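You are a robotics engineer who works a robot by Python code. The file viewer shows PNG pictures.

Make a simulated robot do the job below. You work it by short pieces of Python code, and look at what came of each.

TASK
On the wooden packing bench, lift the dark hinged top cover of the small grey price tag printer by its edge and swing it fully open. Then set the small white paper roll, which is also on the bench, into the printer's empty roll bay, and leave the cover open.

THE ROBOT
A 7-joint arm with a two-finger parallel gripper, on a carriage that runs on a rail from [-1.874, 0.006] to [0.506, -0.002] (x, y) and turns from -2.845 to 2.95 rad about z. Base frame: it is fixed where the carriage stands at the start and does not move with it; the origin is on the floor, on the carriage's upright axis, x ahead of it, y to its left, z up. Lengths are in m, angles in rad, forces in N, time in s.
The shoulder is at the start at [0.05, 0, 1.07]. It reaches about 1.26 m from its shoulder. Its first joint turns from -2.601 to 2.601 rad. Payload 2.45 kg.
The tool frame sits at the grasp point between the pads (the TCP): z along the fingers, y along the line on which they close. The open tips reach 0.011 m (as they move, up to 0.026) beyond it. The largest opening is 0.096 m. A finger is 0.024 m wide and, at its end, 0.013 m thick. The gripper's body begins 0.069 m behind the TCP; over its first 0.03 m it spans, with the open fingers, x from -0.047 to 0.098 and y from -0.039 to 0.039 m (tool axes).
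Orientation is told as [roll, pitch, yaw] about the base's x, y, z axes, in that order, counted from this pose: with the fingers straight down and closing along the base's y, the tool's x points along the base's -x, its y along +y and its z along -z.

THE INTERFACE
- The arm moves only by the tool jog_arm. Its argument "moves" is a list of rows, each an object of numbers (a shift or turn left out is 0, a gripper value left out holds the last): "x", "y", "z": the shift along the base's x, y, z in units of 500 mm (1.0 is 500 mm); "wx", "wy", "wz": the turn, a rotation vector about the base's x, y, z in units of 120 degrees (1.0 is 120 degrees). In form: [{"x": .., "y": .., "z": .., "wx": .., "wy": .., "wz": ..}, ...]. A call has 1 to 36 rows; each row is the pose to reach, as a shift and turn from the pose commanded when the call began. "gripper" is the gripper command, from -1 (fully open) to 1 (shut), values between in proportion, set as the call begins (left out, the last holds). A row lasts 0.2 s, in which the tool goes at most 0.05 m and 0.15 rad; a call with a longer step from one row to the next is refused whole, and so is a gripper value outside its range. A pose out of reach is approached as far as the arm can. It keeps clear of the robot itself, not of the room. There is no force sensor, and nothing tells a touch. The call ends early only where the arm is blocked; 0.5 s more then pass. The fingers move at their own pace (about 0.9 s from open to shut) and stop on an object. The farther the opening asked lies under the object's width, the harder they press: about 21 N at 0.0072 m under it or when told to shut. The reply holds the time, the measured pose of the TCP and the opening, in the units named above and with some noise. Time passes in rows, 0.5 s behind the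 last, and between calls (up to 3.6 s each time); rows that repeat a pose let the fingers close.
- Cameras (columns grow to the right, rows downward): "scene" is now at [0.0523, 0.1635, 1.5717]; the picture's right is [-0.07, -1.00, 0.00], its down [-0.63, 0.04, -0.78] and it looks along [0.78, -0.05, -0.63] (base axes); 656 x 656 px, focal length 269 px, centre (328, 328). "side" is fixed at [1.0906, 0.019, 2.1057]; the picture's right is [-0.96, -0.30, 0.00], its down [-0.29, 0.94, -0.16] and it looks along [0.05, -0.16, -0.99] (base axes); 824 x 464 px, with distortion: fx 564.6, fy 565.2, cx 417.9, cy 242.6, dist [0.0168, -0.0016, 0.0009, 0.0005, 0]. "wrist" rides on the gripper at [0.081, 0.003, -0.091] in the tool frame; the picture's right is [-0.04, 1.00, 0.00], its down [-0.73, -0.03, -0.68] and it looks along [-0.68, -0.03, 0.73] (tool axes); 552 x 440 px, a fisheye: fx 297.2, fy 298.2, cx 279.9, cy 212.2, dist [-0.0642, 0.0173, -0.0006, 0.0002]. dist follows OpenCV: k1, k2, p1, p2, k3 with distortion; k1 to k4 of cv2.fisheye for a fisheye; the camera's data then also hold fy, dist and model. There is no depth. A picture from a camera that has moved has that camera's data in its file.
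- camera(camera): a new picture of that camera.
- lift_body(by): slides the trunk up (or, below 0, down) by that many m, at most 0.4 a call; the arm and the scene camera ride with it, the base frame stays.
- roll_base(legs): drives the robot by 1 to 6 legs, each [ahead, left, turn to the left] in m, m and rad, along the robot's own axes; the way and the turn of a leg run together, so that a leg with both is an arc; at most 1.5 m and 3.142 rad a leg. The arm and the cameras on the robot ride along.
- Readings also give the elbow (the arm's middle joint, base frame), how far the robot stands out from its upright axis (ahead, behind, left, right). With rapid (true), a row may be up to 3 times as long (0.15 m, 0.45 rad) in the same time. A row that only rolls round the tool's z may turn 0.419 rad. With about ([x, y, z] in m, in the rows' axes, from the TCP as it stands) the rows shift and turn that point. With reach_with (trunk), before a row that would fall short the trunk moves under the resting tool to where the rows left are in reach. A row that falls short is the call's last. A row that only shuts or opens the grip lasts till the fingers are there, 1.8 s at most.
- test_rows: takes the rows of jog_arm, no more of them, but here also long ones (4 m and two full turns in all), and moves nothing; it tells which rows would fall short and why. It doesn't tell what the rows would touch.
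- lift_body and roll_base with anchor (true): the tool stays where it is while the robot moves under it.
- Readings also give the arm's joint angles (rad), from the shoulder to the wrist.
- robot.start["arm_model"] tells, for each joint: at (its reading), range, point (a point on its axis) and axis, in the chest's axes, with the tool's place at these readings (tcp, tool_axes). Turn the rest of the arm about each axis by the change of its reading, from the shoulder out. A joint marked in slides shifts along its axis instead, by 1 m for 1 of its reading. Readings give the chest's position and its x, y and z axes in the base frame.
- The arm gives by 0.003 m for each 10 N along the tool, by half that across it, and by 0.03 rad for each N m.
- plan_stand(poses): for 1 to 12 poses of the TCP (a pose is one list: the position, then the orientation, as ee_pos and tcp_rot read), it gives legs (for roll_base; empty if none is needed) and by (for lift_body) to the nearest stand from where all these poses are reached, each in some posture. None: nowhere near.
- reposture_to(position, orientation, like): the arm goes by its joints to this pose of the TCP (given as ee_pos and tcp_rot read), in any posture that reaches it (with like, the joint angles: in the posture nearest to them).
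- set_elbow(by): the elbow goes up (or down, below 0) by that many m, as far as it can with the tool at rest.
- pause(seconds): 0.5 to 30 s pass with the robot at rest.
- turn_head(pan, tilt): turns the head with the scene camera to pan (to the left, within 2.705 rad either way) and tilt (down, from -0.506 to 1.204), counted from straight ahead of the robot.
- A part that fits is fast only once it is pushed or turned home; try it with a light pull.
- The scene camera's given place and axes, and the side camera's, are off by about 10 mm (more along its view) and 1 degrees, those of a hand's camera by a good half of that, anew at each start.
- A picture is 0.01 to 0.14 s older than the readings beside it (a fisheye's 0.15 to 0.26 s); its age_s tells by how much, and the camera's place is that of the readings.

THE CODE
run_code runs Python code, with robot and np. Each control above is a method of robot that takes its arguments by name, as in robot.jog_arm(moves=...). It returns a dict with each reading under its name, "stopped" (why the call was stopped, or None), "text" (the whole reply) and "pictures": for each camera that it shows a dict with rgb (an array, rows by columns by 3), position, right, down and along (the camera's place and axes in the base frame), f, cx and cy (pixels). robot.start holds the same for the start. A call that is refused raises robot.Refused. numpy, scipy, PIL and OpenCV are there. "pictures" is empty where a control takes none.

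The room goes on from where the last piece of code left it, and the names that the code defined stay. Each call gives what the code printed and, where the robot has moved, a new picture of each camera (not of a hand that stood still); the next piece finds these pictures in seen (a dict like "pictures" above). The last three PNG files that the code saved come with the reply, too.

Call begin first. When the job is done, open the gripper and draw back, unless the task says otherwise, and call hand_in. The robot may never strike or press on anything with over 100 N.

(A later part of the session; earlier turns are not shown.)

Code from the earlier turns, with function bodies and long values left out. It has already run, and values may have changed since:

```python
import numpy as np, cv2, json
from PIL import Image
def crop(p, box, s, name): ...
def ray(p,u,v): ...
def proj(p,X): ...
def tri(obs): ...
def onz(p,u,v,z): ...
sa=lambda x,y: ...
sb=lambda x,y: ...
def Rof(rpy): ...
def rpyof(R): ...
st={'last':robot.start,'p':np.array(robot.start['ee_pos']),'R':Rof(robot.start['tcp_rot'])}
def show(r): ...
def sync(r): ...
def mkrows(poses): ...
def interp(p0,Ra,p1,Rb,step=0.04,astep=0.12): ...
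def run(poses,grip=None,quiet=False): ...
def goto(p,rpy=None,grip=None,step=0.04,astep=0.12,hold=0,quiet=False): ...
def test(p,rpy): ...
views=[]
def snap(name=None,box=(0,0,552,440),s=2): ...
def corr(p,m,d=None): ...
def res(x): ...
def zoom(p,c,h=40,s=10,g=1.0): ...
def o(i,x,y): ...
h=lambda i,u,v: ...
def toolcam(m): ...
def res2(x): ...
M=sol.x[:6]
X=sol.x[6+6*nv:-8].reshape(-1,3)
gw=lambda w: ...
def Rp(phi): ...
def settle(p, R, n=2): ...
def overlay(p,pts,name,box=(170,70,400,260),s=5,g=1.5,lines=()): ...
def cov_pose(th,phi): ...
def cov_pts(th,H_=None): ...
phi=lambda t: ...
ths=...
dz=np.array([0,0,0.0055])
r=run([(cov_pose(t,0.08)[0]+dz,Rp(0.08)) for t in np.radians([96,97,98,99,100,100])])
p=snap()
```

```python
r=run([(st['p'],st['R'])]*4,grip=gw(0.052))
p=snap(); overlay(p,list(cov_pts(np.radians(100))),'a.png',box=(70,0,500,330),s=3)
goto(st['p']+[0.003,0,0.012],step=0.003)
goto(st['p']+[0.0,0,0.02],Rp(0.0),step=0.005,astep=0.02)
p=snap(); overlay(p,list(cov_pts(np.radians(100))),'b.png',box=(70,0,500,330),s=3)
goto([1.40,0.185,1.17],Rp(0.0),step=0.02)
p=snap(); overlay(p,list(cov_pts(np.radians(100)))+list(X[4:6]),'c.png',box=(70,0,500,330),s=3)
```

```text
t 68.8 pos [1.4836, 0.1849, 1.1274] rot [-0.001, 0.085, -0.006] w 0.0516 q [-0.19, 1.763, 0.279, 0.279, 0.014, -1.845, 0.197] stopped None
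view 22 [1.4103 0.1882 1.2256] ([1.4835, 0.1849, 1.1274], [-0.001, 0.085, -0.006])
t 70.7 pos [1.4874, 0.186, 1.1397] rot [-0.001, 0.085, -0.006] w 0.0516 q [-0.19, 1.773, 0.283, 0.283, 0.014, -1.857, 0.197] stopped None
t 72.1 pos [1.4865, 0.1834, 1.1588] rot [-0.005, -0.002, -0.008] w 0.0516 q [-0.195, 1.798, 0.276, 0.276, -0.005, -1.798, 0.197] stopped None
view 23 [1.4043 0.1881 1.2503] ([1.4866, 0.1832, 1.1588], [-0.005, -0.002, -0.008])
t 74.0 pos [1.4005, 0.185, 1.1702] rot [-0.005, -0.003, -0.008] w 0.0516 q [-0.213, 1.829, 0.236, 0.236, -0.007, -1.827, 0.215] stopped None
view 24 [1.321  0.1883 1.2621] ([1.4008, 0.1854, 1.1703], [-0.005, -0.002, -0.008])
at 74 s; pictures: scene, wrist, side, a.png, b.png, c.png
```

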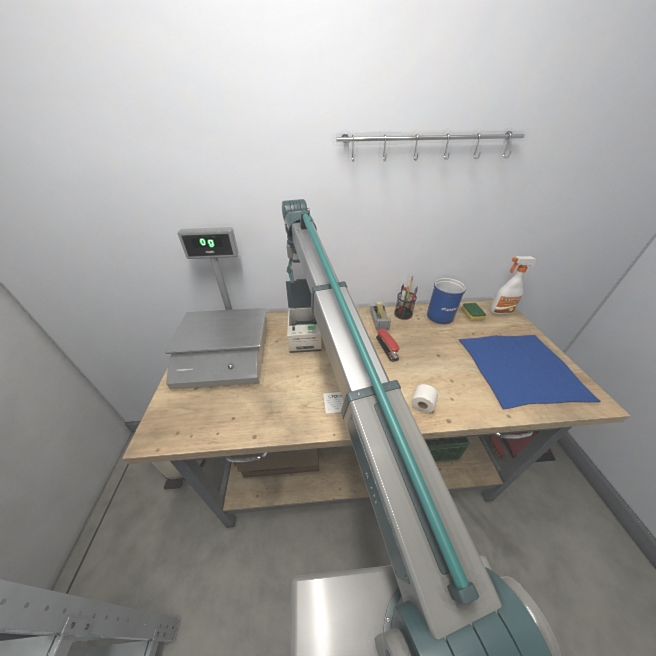

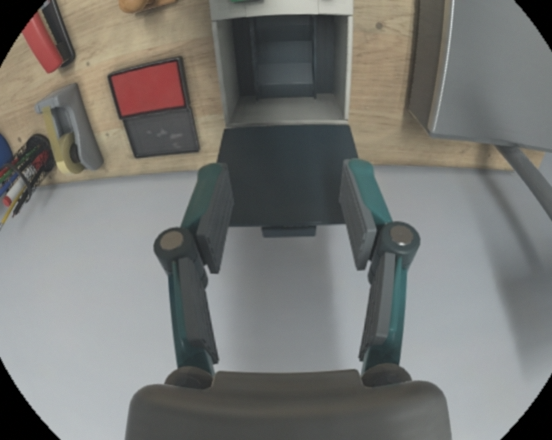

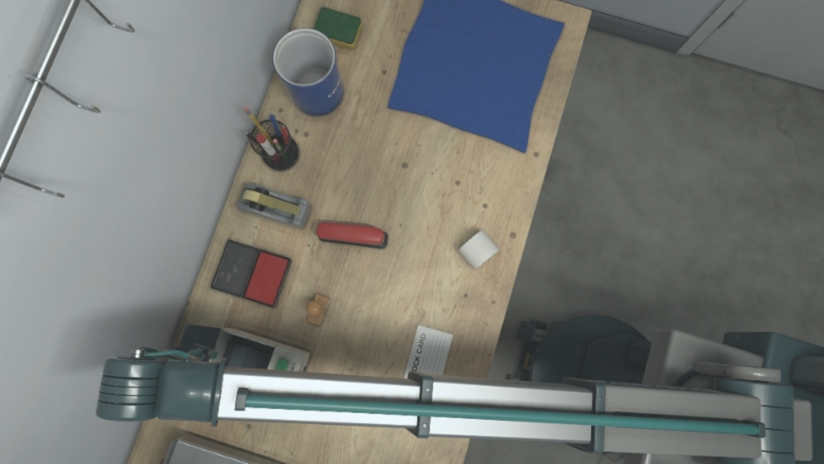

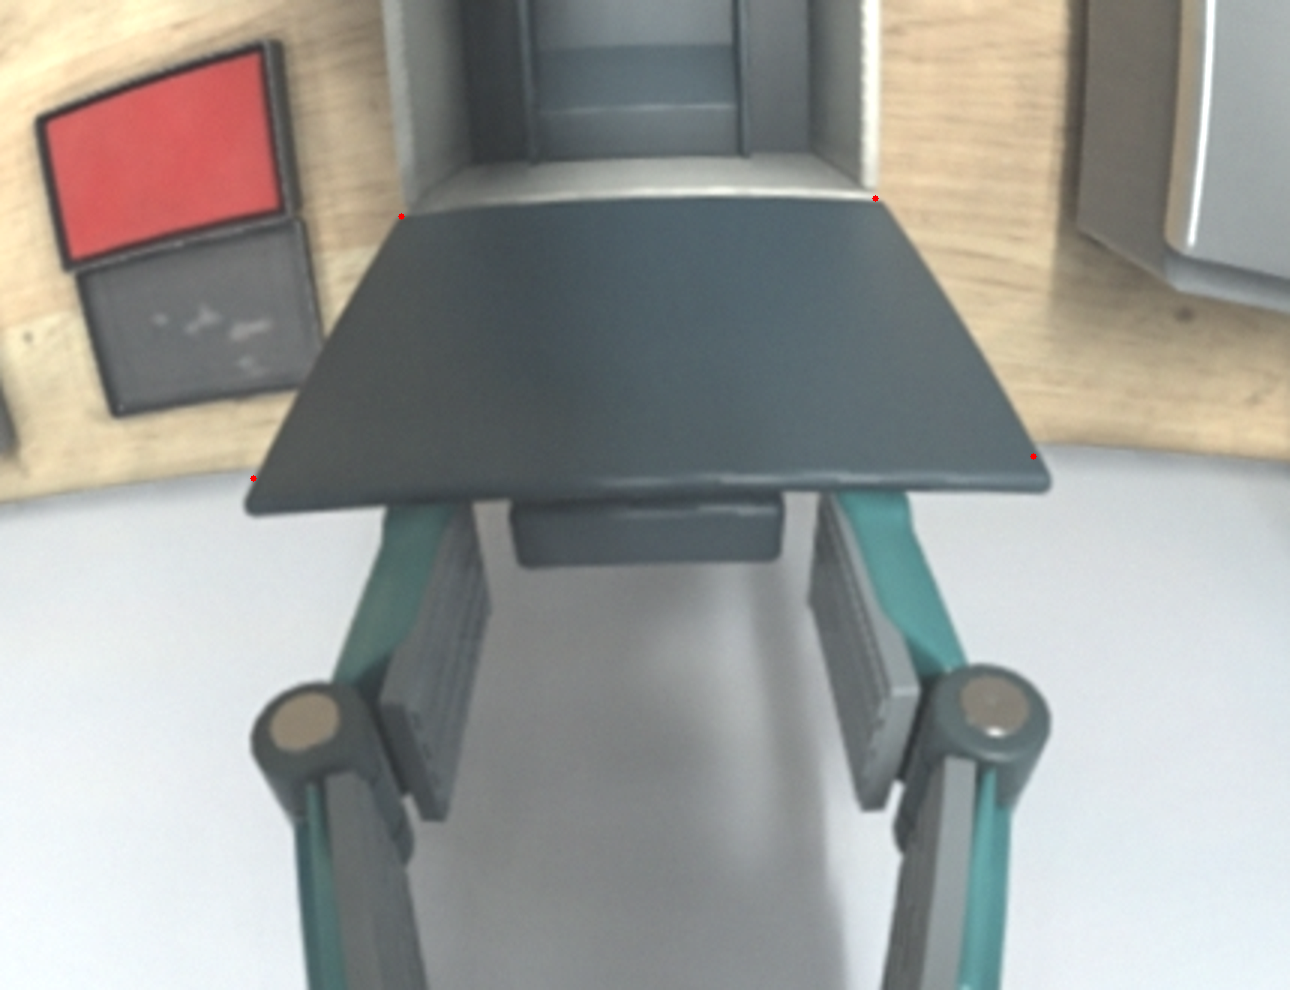

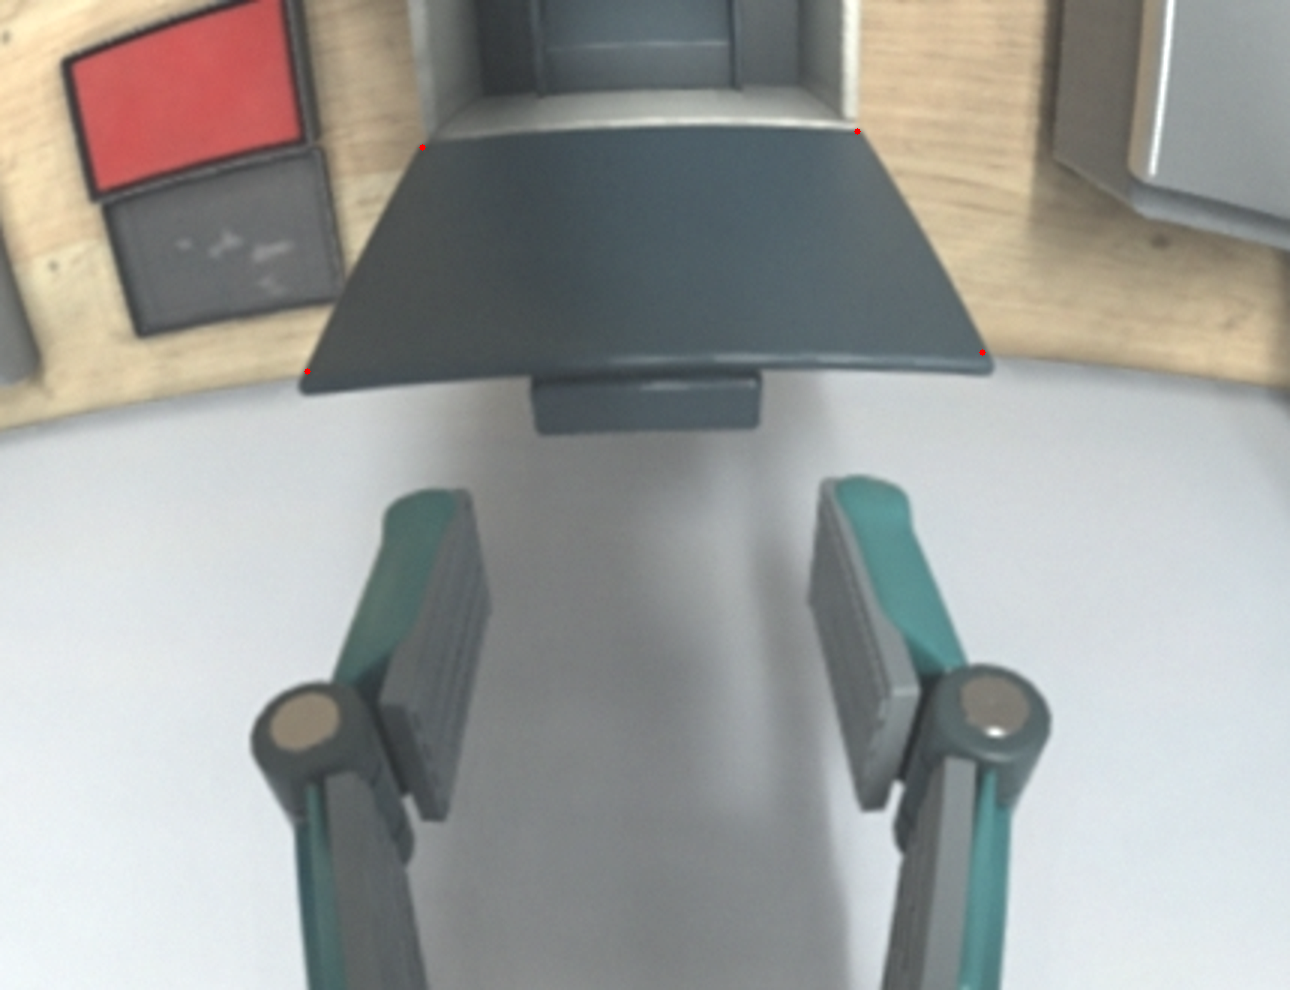

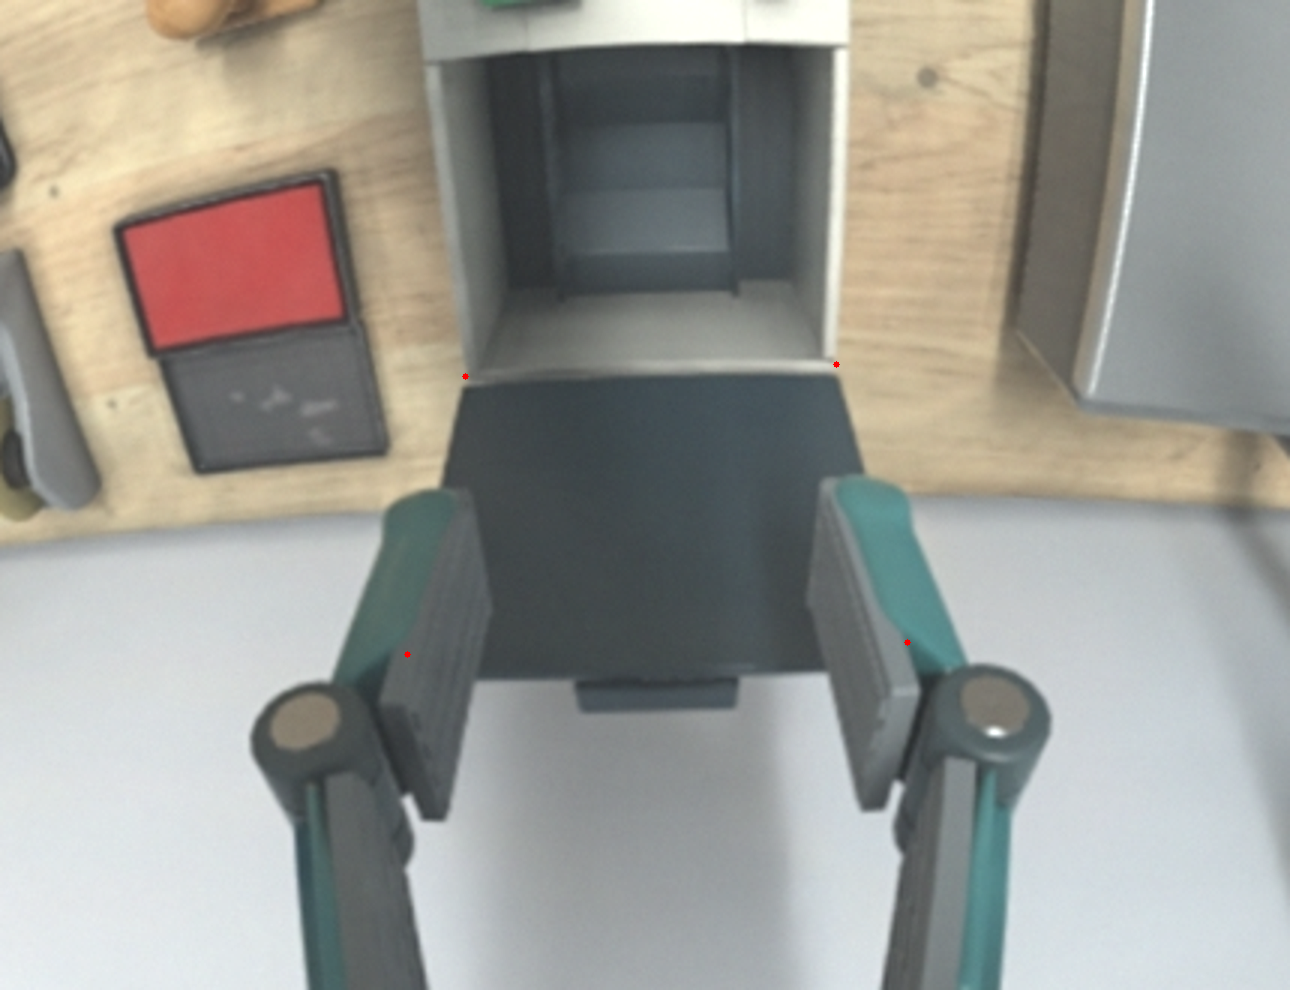

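```python
def side():
    return robot.camera(camera='side')['pictures']['side']
c3=lambda i,u,v:(corr(views[i],M),70+u/3-.5,v/3-.5)
print(tri([c3(22,246,512),c3(23,301,391),c3(21,241,519)]),tri([c3(22,1051,488),c3(23,993,371),c3(21,1055,493)]))
Rq=Rp(-0.4); LC=np.array([-0.012,0,0.025])
def push_pose(x,z): return np.array([x,0.185,z])-Rq@LC
goto([1.39,0.185,1.15],Rq,grip=gw(0.012),step=0.02)
goto(push_pose(1.445,1.090),Rq,step=0.015,hold=1)
log=[]
def rec():
    p=snap(); s=side(); log.append((st['p'].copy(),p,s))
rec()
for x in [1.458,1.462,1.466]:
    goto(push_pose(x,1.090),Rq,step=0.003,hold=1); print('cmd',st['p']); rec()
def sheet(log,name):
    A=[np.array(Image.fromarray(l[2]['rgb']).crop((165,312,325,362)).resize((960,300),Image.BICUBIC)) for l in log]
    Image.fromarray(np.vstack(A)).save(name)
sheet(log,'a.png')
def shift(a,b,box):
    ga=cv2.cvtColor(a,cv2.COLOR_RGB2GRAY).astype(np.float32);gb=cv2.cvtColor(b,cv2.COLOR_RGB2GRAY).astype(np.float32)
    x0,y0,x1,y1=box;w=np.array([[1,0,x0],[0,1,y0]],np.float32)
    try:
        cc,w=cv2.findTransformECC(ga[y0:y1,x0:x1],gb,w,cv2.MOTION_TRANSLATION,(3,100,1e-6),None,3)
    except Exception as e: return None
    return np.round([w[0,2]-x0,w[1,2]-y0,cc],2)
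for l in log: print(shift(log[0][2]['rgb'],l[2]['rgb'],(270,338,316,360)),shift(log[0][2]['rgb'],l[2]['rgb'],(178,318,205,338)))
```

```text
(array([1.4632, 0.1268, 1.1181]), [0.0005727582388779443, 0.0006058140901947971, 0.00013231276082261575]) (array([1.4634, 0.2426, 1.1193]), [0.000546233721645453, 0.00041189077791160773, 0.0004688169137526203])
t 75.7 pos [1.3911, 0.1854, 1.1506] rot [0.001, -0.398, -0.007] w 0.0118 q [-0.237, 1.815, 0.187, 0.187, -0.094, -1.429, 0.237] stopped None
t 77.0 pos [1.4243, 0.1849, 1.1098] rot [0.001, -0.398, -0.009] w 0.0118 q [-0.229, 1.759, 0.199, 0.199, -0.091, -1.372, 0.234] stopped None
view 25 [1.3149 0.1886 1.1616] ([1.4245, 0.1848, 1.1099], [0.001, -0.398, -0.009])
t 78.9 pos [1.4382, 0.1857, 1.11] rot [0.001, -0.398, -0.009] w 0.0118 q [-0.223, 1.756, 0.206, 0.206, -0.089, -1.368, 0.23] stopped None
cmd [1.4372 0.1852 1.1084]
view 26 [1.3276 0.1885 1.1621] ([1.438, 0.1858, 1.1101], [0.001, -0.398, -0.009])
t 80.1 pos [1.4409, 0.1839, 1.1093] rot [0.002, -0.396, -0.009] w 0.0118 q [-0.223, 1.756, 0.208, 0.208, -0.089, -1.368, 0.229] stopped None
cmd [1.4412 0.1852 1.1084]
view 27 [1.3319 0.1891 1.1635] ([1.4409, 0.1839, 1.1094], [-0.001, -0.397, -0.005])
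t 81.3 pos [1.4459, 0.1848, 1.1089] rot [-0.001, -0.397, -0.007] w 0.0118 q [-0.222, 1.754, 0.209, 0.209, -0.089, -1.367, 0.227] stopped None
cmd [1.4452 0.1852 1.1084]
view 28 [1.3362 0.1891 1.1633] ([1.4459, 0.1848, 1.1088], [-0.001, -0.397, -0.007])
[0.02 0.02 1.  ] [0.04 0.01 1.  ]
[ 0.03 -0.03  1.  ] [-0.12  0.06  1.  ]
[ 0.01 -0.02  1.  ] [-0.85 -0.01  0.99]
[-0.05 -0.02  0.99] [-1.83 -0.55  0.93]
at 82 s; pictures: scene, wrist, side, a.png
```

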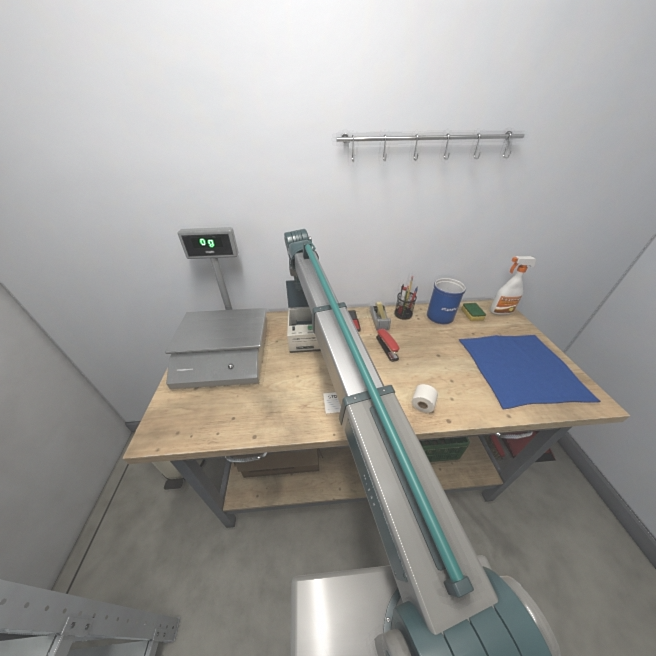

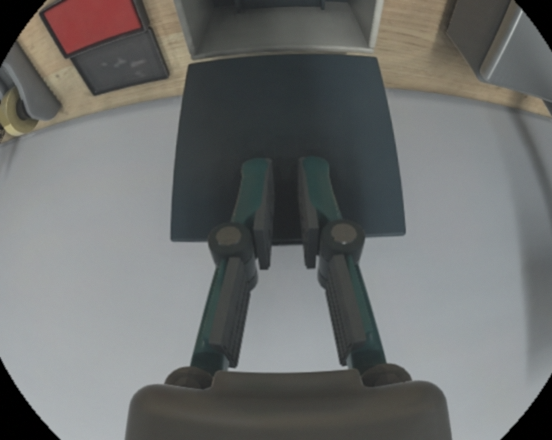

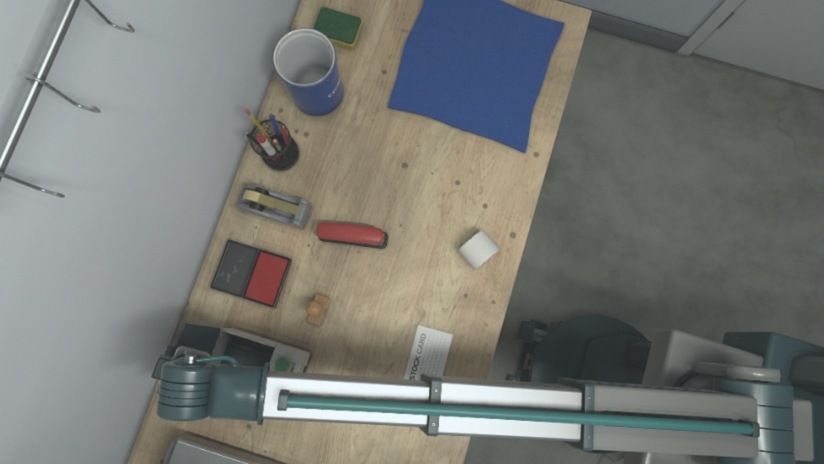

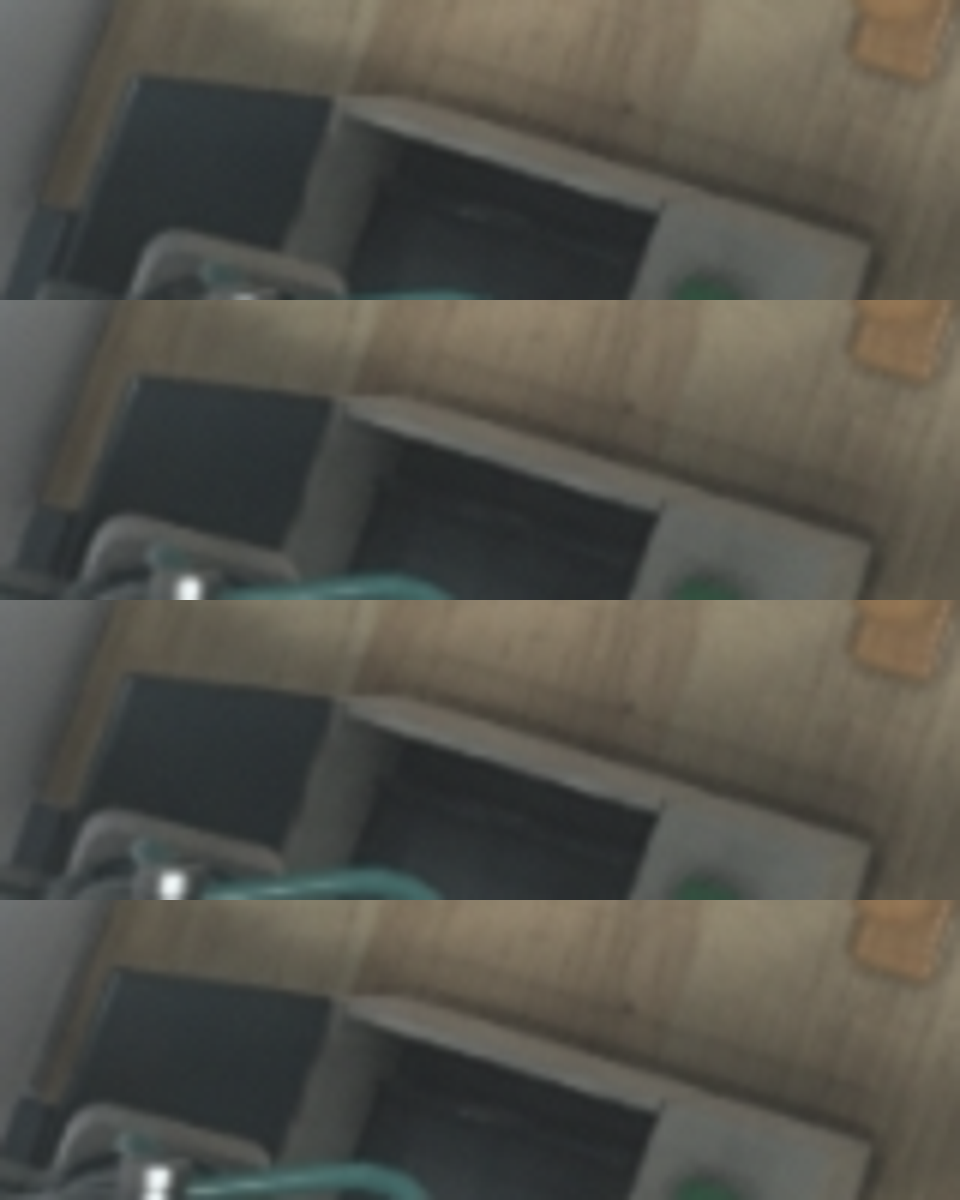

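```python
x=1.466
for k in range(9):
    x+=0.003
    goto(push_pose(x,1.090-(x-1.466)*0.25),Rq,step=0.003,hold=1,quiet=True); rec()
    sp=shift(log[0][2]['rgb'],log[-1][2]['rgb'],(270,338,316,360)); sc=shift(log[-2][2]['rgb'],log[-1][2]['rgb'],(174,320,196,334))
    lag=np.array(log[-1][1]['ee'][0])-st['p']
    print(round(x,3),'printer',sp,'cover',sc,'lag',lag)
    if sp is None or np.hypot(*sp[:2])>0.25 or lag[0]<-0.002 or (sc is not None and abs(sc[0])<0.25): break
sheet(log[-4:],'a.png')
```

```text
view 29 [1.3391 0.188  1.1619] ([1.4489, 0.1854, 1.1077], [-0.001, -0.393, -0.007])
1.469 printer [-0.04 -0.03  0.99] cover [-0.05 -0.34  0.98] lag [0.0007 0.0002 0.0001]
at 83 s; pictures: scene, wrist, side, a.png
```

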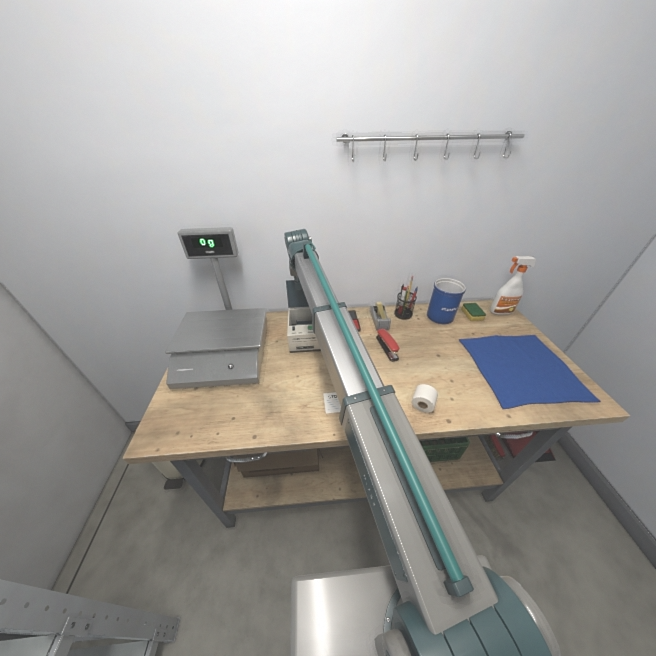

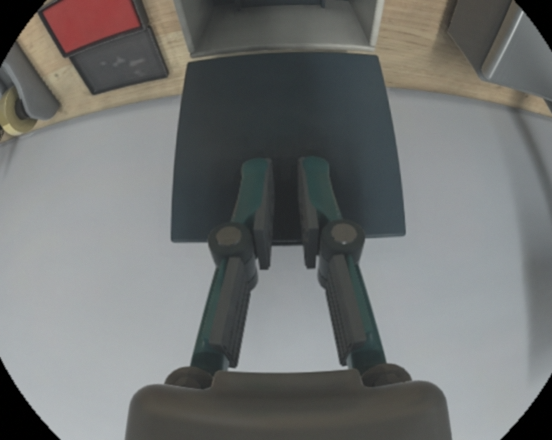

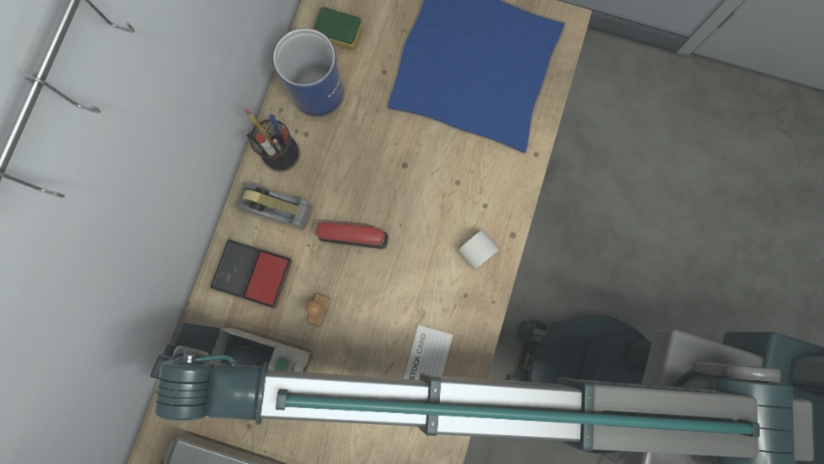

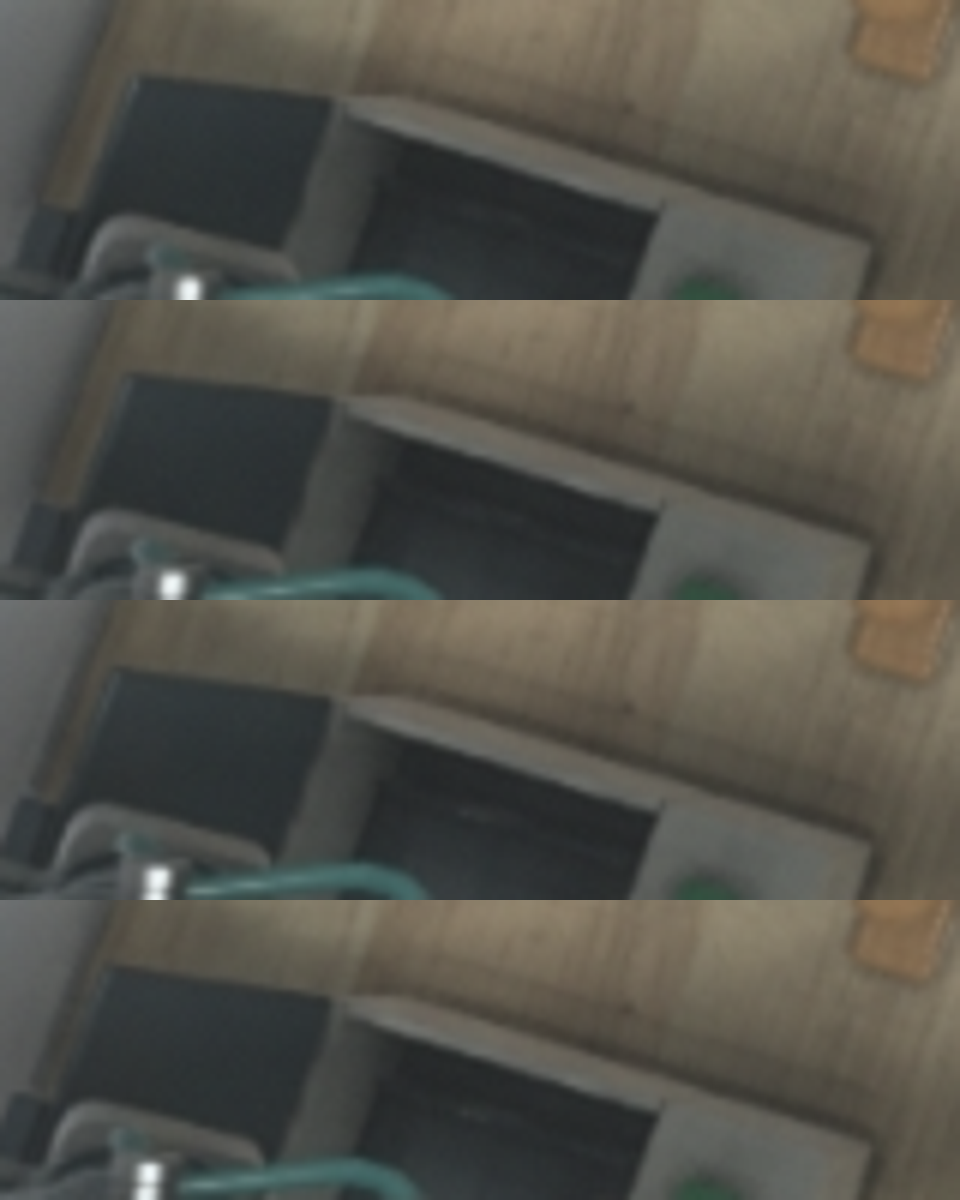

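```python
def step_push(n):
    global x
    for k in range(n):
        x+=0.003
        goto(push_pose(x,1.090-(x-1.466)*0.25),Rq,step=0.003,hold=1,quiet=True); rec()
        sp=shift(log[0][2]['rgb'],log[-1][2]['rgb'],(270,338,316,360))
        lag=np.array(log[-1][1]['ee'][0])-st['p']
        print(round(x,3),'printer',sp,'lag',lag)
        if sp is None or np.hypot(*sp[:2])>0.25 or lag[0]<-0.0015: break
step_push(3)
sheet(log[-4:],'a.png')
```

```text
view 30 [1.3392 0.1884 1.1618] ([1.4495, 0.185, 1.1081], [0.001, -0.392, -0.007])
1.472 printer [-0.22 -0.25  0.99] lag [-0.0017 -0.0002  0.0012]
at 84 s; pictures: scene, wrist, side, a.png
```

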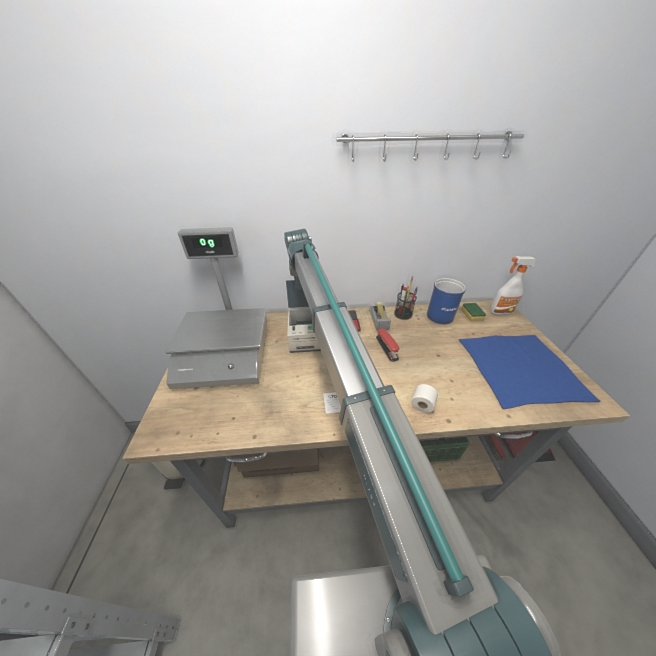

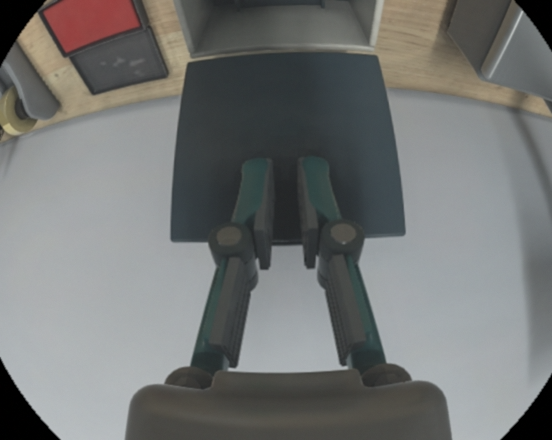

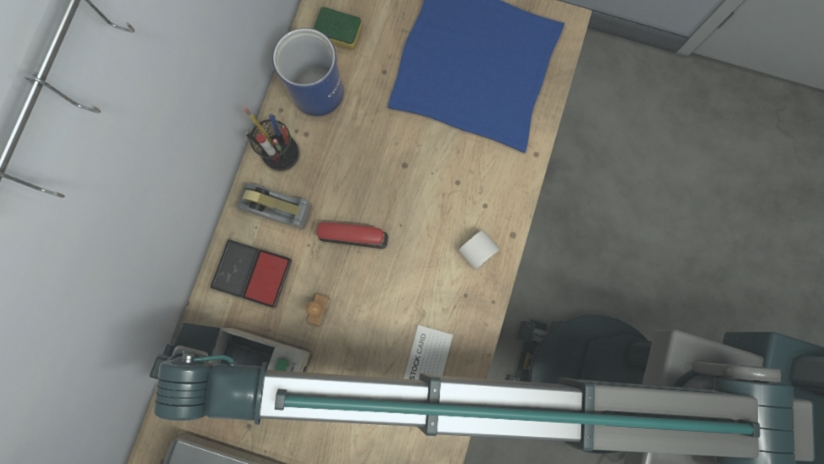

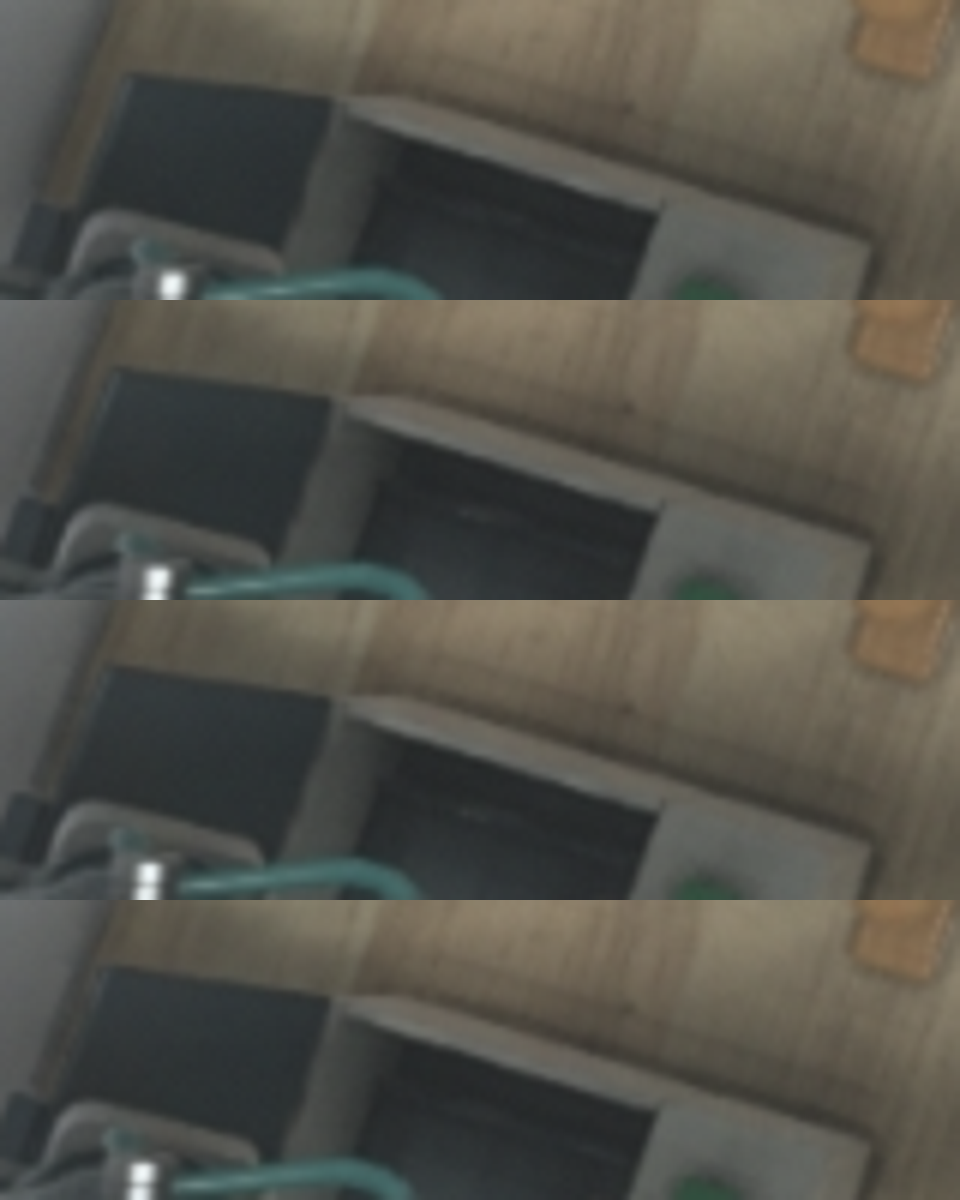

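```python
goto(push_pose(1.44,1.095),Rq,step=0.008,hold=1); rec()
print(shift(log[0][2]['rgb'],log[-1][2]['rgb'],(270,338,316,360)))
goto([1.36,0.185,1.08],Rp(0.0),grip=-1,step=0.02,hold=2); p=snap('a.png',box=(150,0,430,240),s=4)
goto([1.40,0.185,1.07],Rp(0.2),step=0.02,hold=1); p=snap('b.png',box=(150,0,430,240),s=4)
goto([1.37,0.16,1.09],Rp(0.0),step=0.02,hold=1)
goto([1.37,0.16,1.09],[0,0,1.2],step=0.02,hold=1); p=snap('c.png',box=(130,0,430,260),s=4)
```

```text
t 85.7 pos [1.4186, 0.1849, 1.1158] rot [-0.001, -0.398, -0.006] w 0.0115 q [-0.229, 1.766, 0.197, 0.197, -0.091, -1.379, 0.234] stopped None
view 31 [1.3109 0.1885 1.1673] ([1.4188, 0.1848, 1.1159], [-0.001, -0.398, -0.008])
[-0.16 -0.17  1.  ]
t 87.4 pos [1.3614, 0.1854, 1.0813] rot [-0.004, 0.002, -0.007] w 0.0956 q [-0.223, 1.742, 0.208, 0.208, -0.005, -1.745, 0.227] stopped None
view 32 [1.2814 0.1881 1.1722] ([1.3614, 0.1864, 1.0814], [-0.004, 0.004, -0.007])
t 89.1 pos [1.4002, 0.1863, 1.0718] rot [0.0, 0.199, -0.007] w 0.0956 q [-0.202, 1.712, 0.246, 0.246, 0.044, -1.908, 0.216] stopped None
view 33 [1.3376 0.1885 1.1781] ([1.4003, 0.1861, 1.0718], [0.0, 0.197, -0.007])
t 90.7 pos [1.3712, 0.1604, 1.0905] rot [-0.005, 0.001, -0.007] w 0.0956 q [-0.192, 1.752, 0.211, 0.211, -0.003, -1.756, 0.195] stopped None
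t 93.4 pos [1.3711, 0.1605, 1.0907] rot [-0.004, 0.002, 1.198] w 0.0956 q [-0.192, 1.752, 0.211, 0.211, -0.003, -1.751, -1.009] stopped None
view 34 [1.3363 0.0853 1.1834] ([1.3711, 0.1605, 1.0907], [-0.004, 0.002, 1.196])
at 94 s; pictures: scene, wrist, side, a.png, b.png, c.png
```

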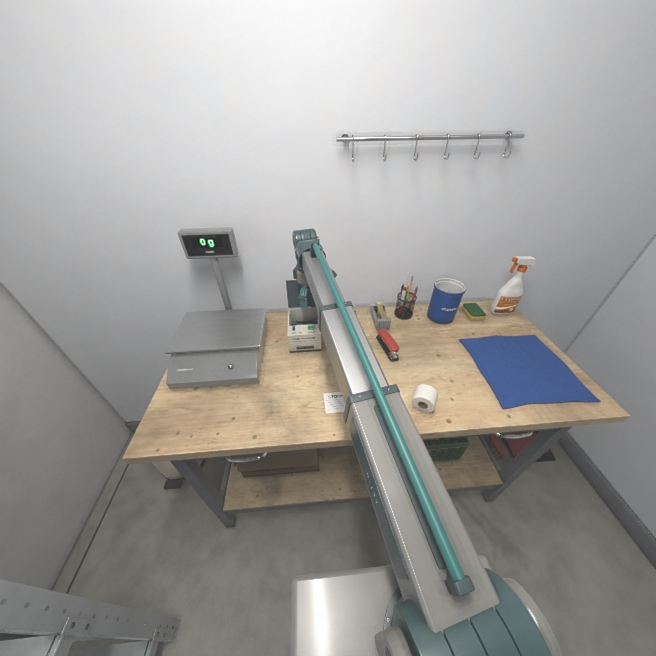

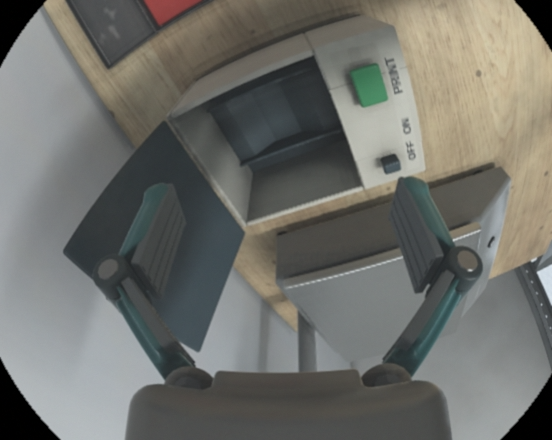

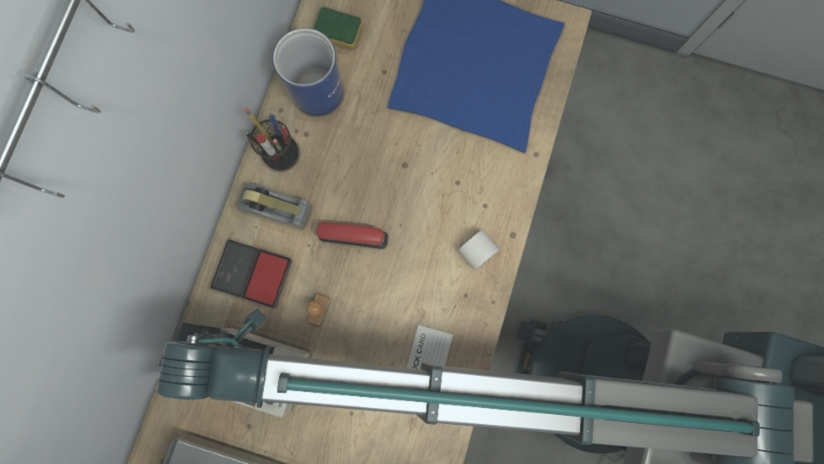

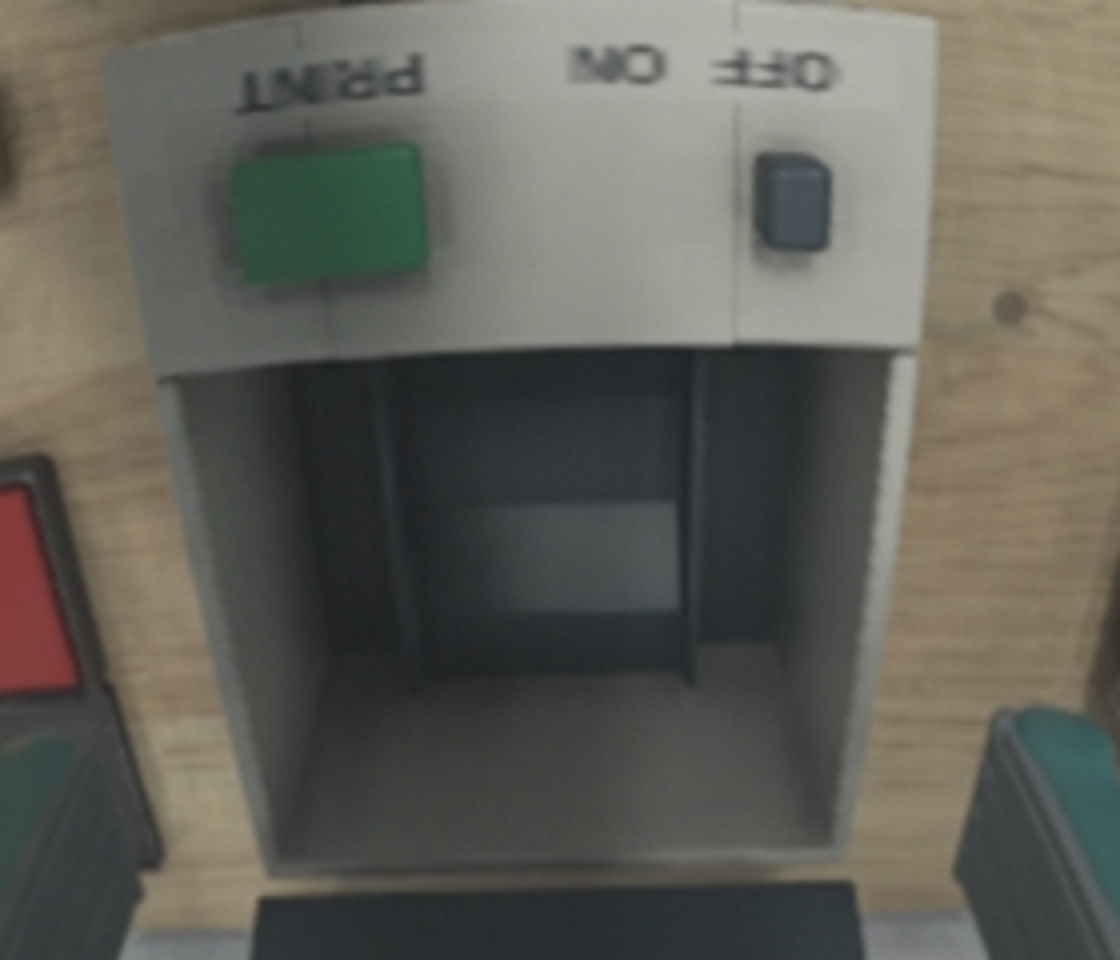

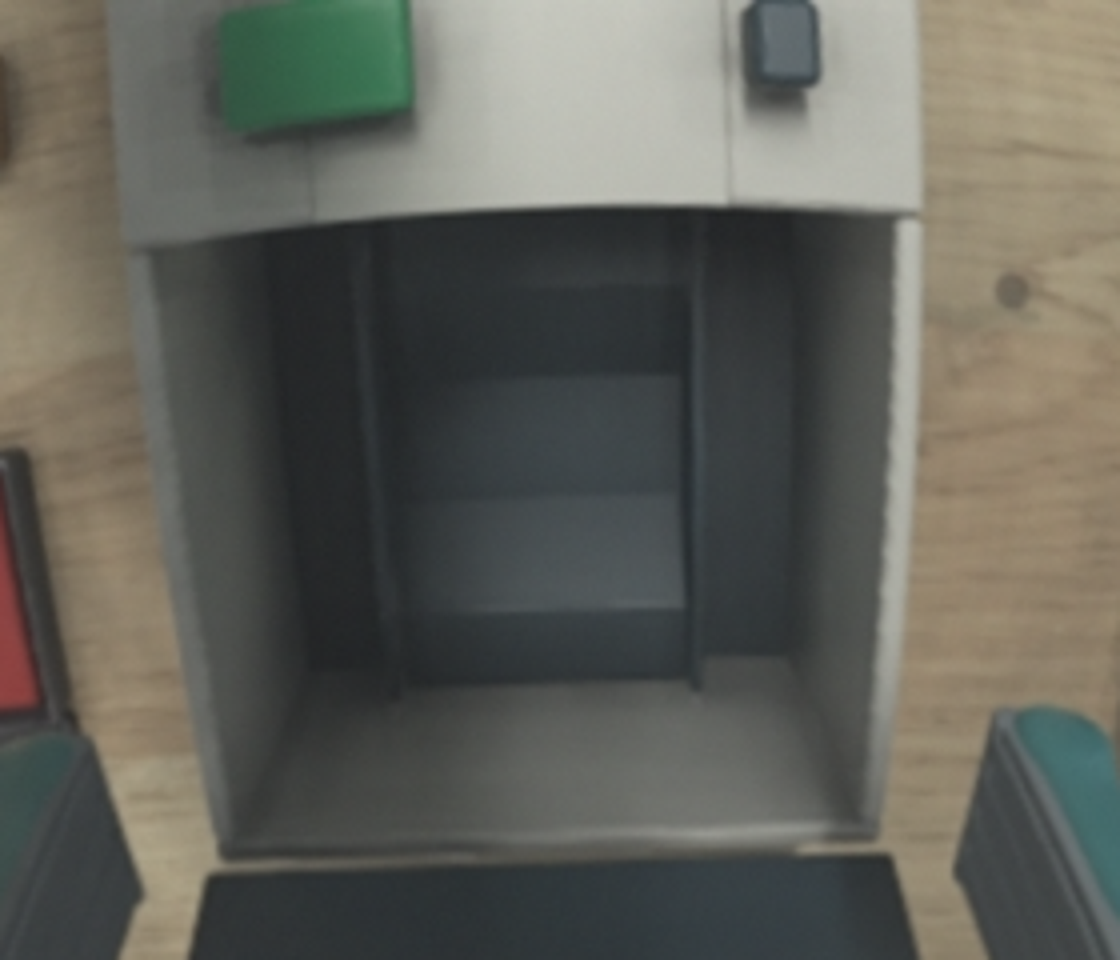

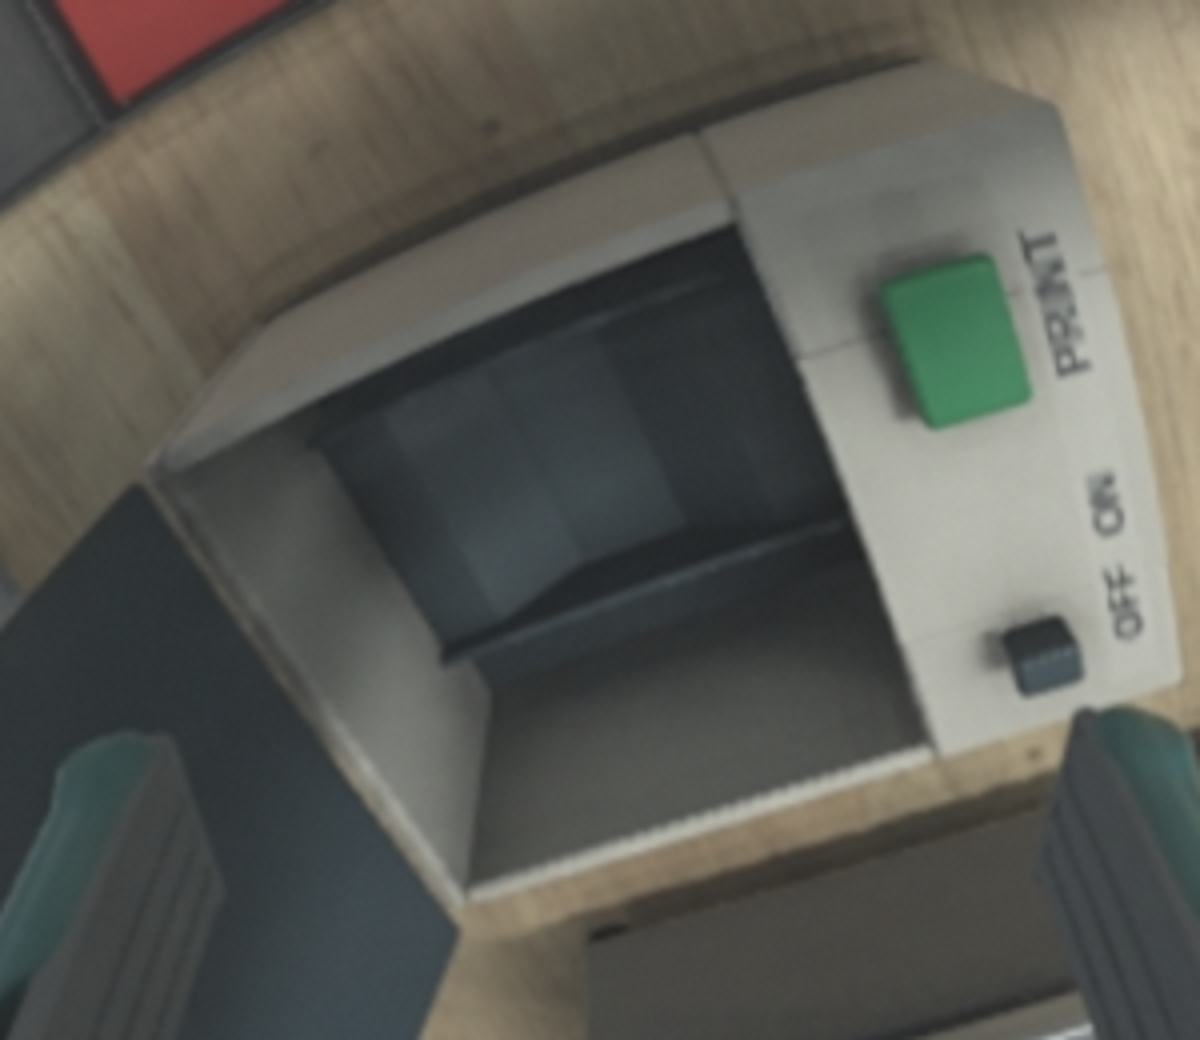

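```python
goto([1.37,0.19,1.09],[0,0,0],step=0.02)
goto([1.37,0.21,1.09],[0,0,-1.2],step=0.02,hold=1); p=snap()
goto([1.33,0.19,1.11],[0,0,0],step=0.02)
def bright(i,box,s,name,g=2.2):
    im=np.array(Image.fromarray(views[i]['rgb']).crop(box).resize(((box[2]-box[0])*s,(box[3]-box[1])*s),Image.BICUBIC)).astype(float)
    Image.fromarray(np.clip(im*g,0,255).astype(np.uint8)).save(name)
bright(33,(150,0,430,240),4,'a.png');bright(34,(130,0,430,260),4,'b.png');bright(35,(130,0,430,260),4,'c.png')
```

```text
t 96.6 pos [1.3703, 0.19, 1.0912] rot [-0.003, 0.001, 0.0] w 0.0956 q [-0.225, 1.751, 0.215, 0.215, -0.002, -1.752, 0.218] stopped None
t 99.1 pos [1.3711, 0.21, 1.0909] rot [-0.006, -0.001, -1.202] w 0.0956 q [-0.248, 1.749, 0.216, 0.216, 0.0, -1.754, 1.445] stopped None
view 35 [1.3454 0.287  1.1818] ([1.3711, 0.2099, 1.0909], [-0.006, 0.0, -1.202])
t 102.0 pos [1.3309, 0.19, 1.1112] rot [-0.002, -0.003, 0.0] w 0.0956 q [-0.236, 1.782, 0.195, 0.195, -0.002, -1.78, 0.23] stopped None
at 102 s; pictures: scene, wrist, side, a.png, b.png, c.png
```

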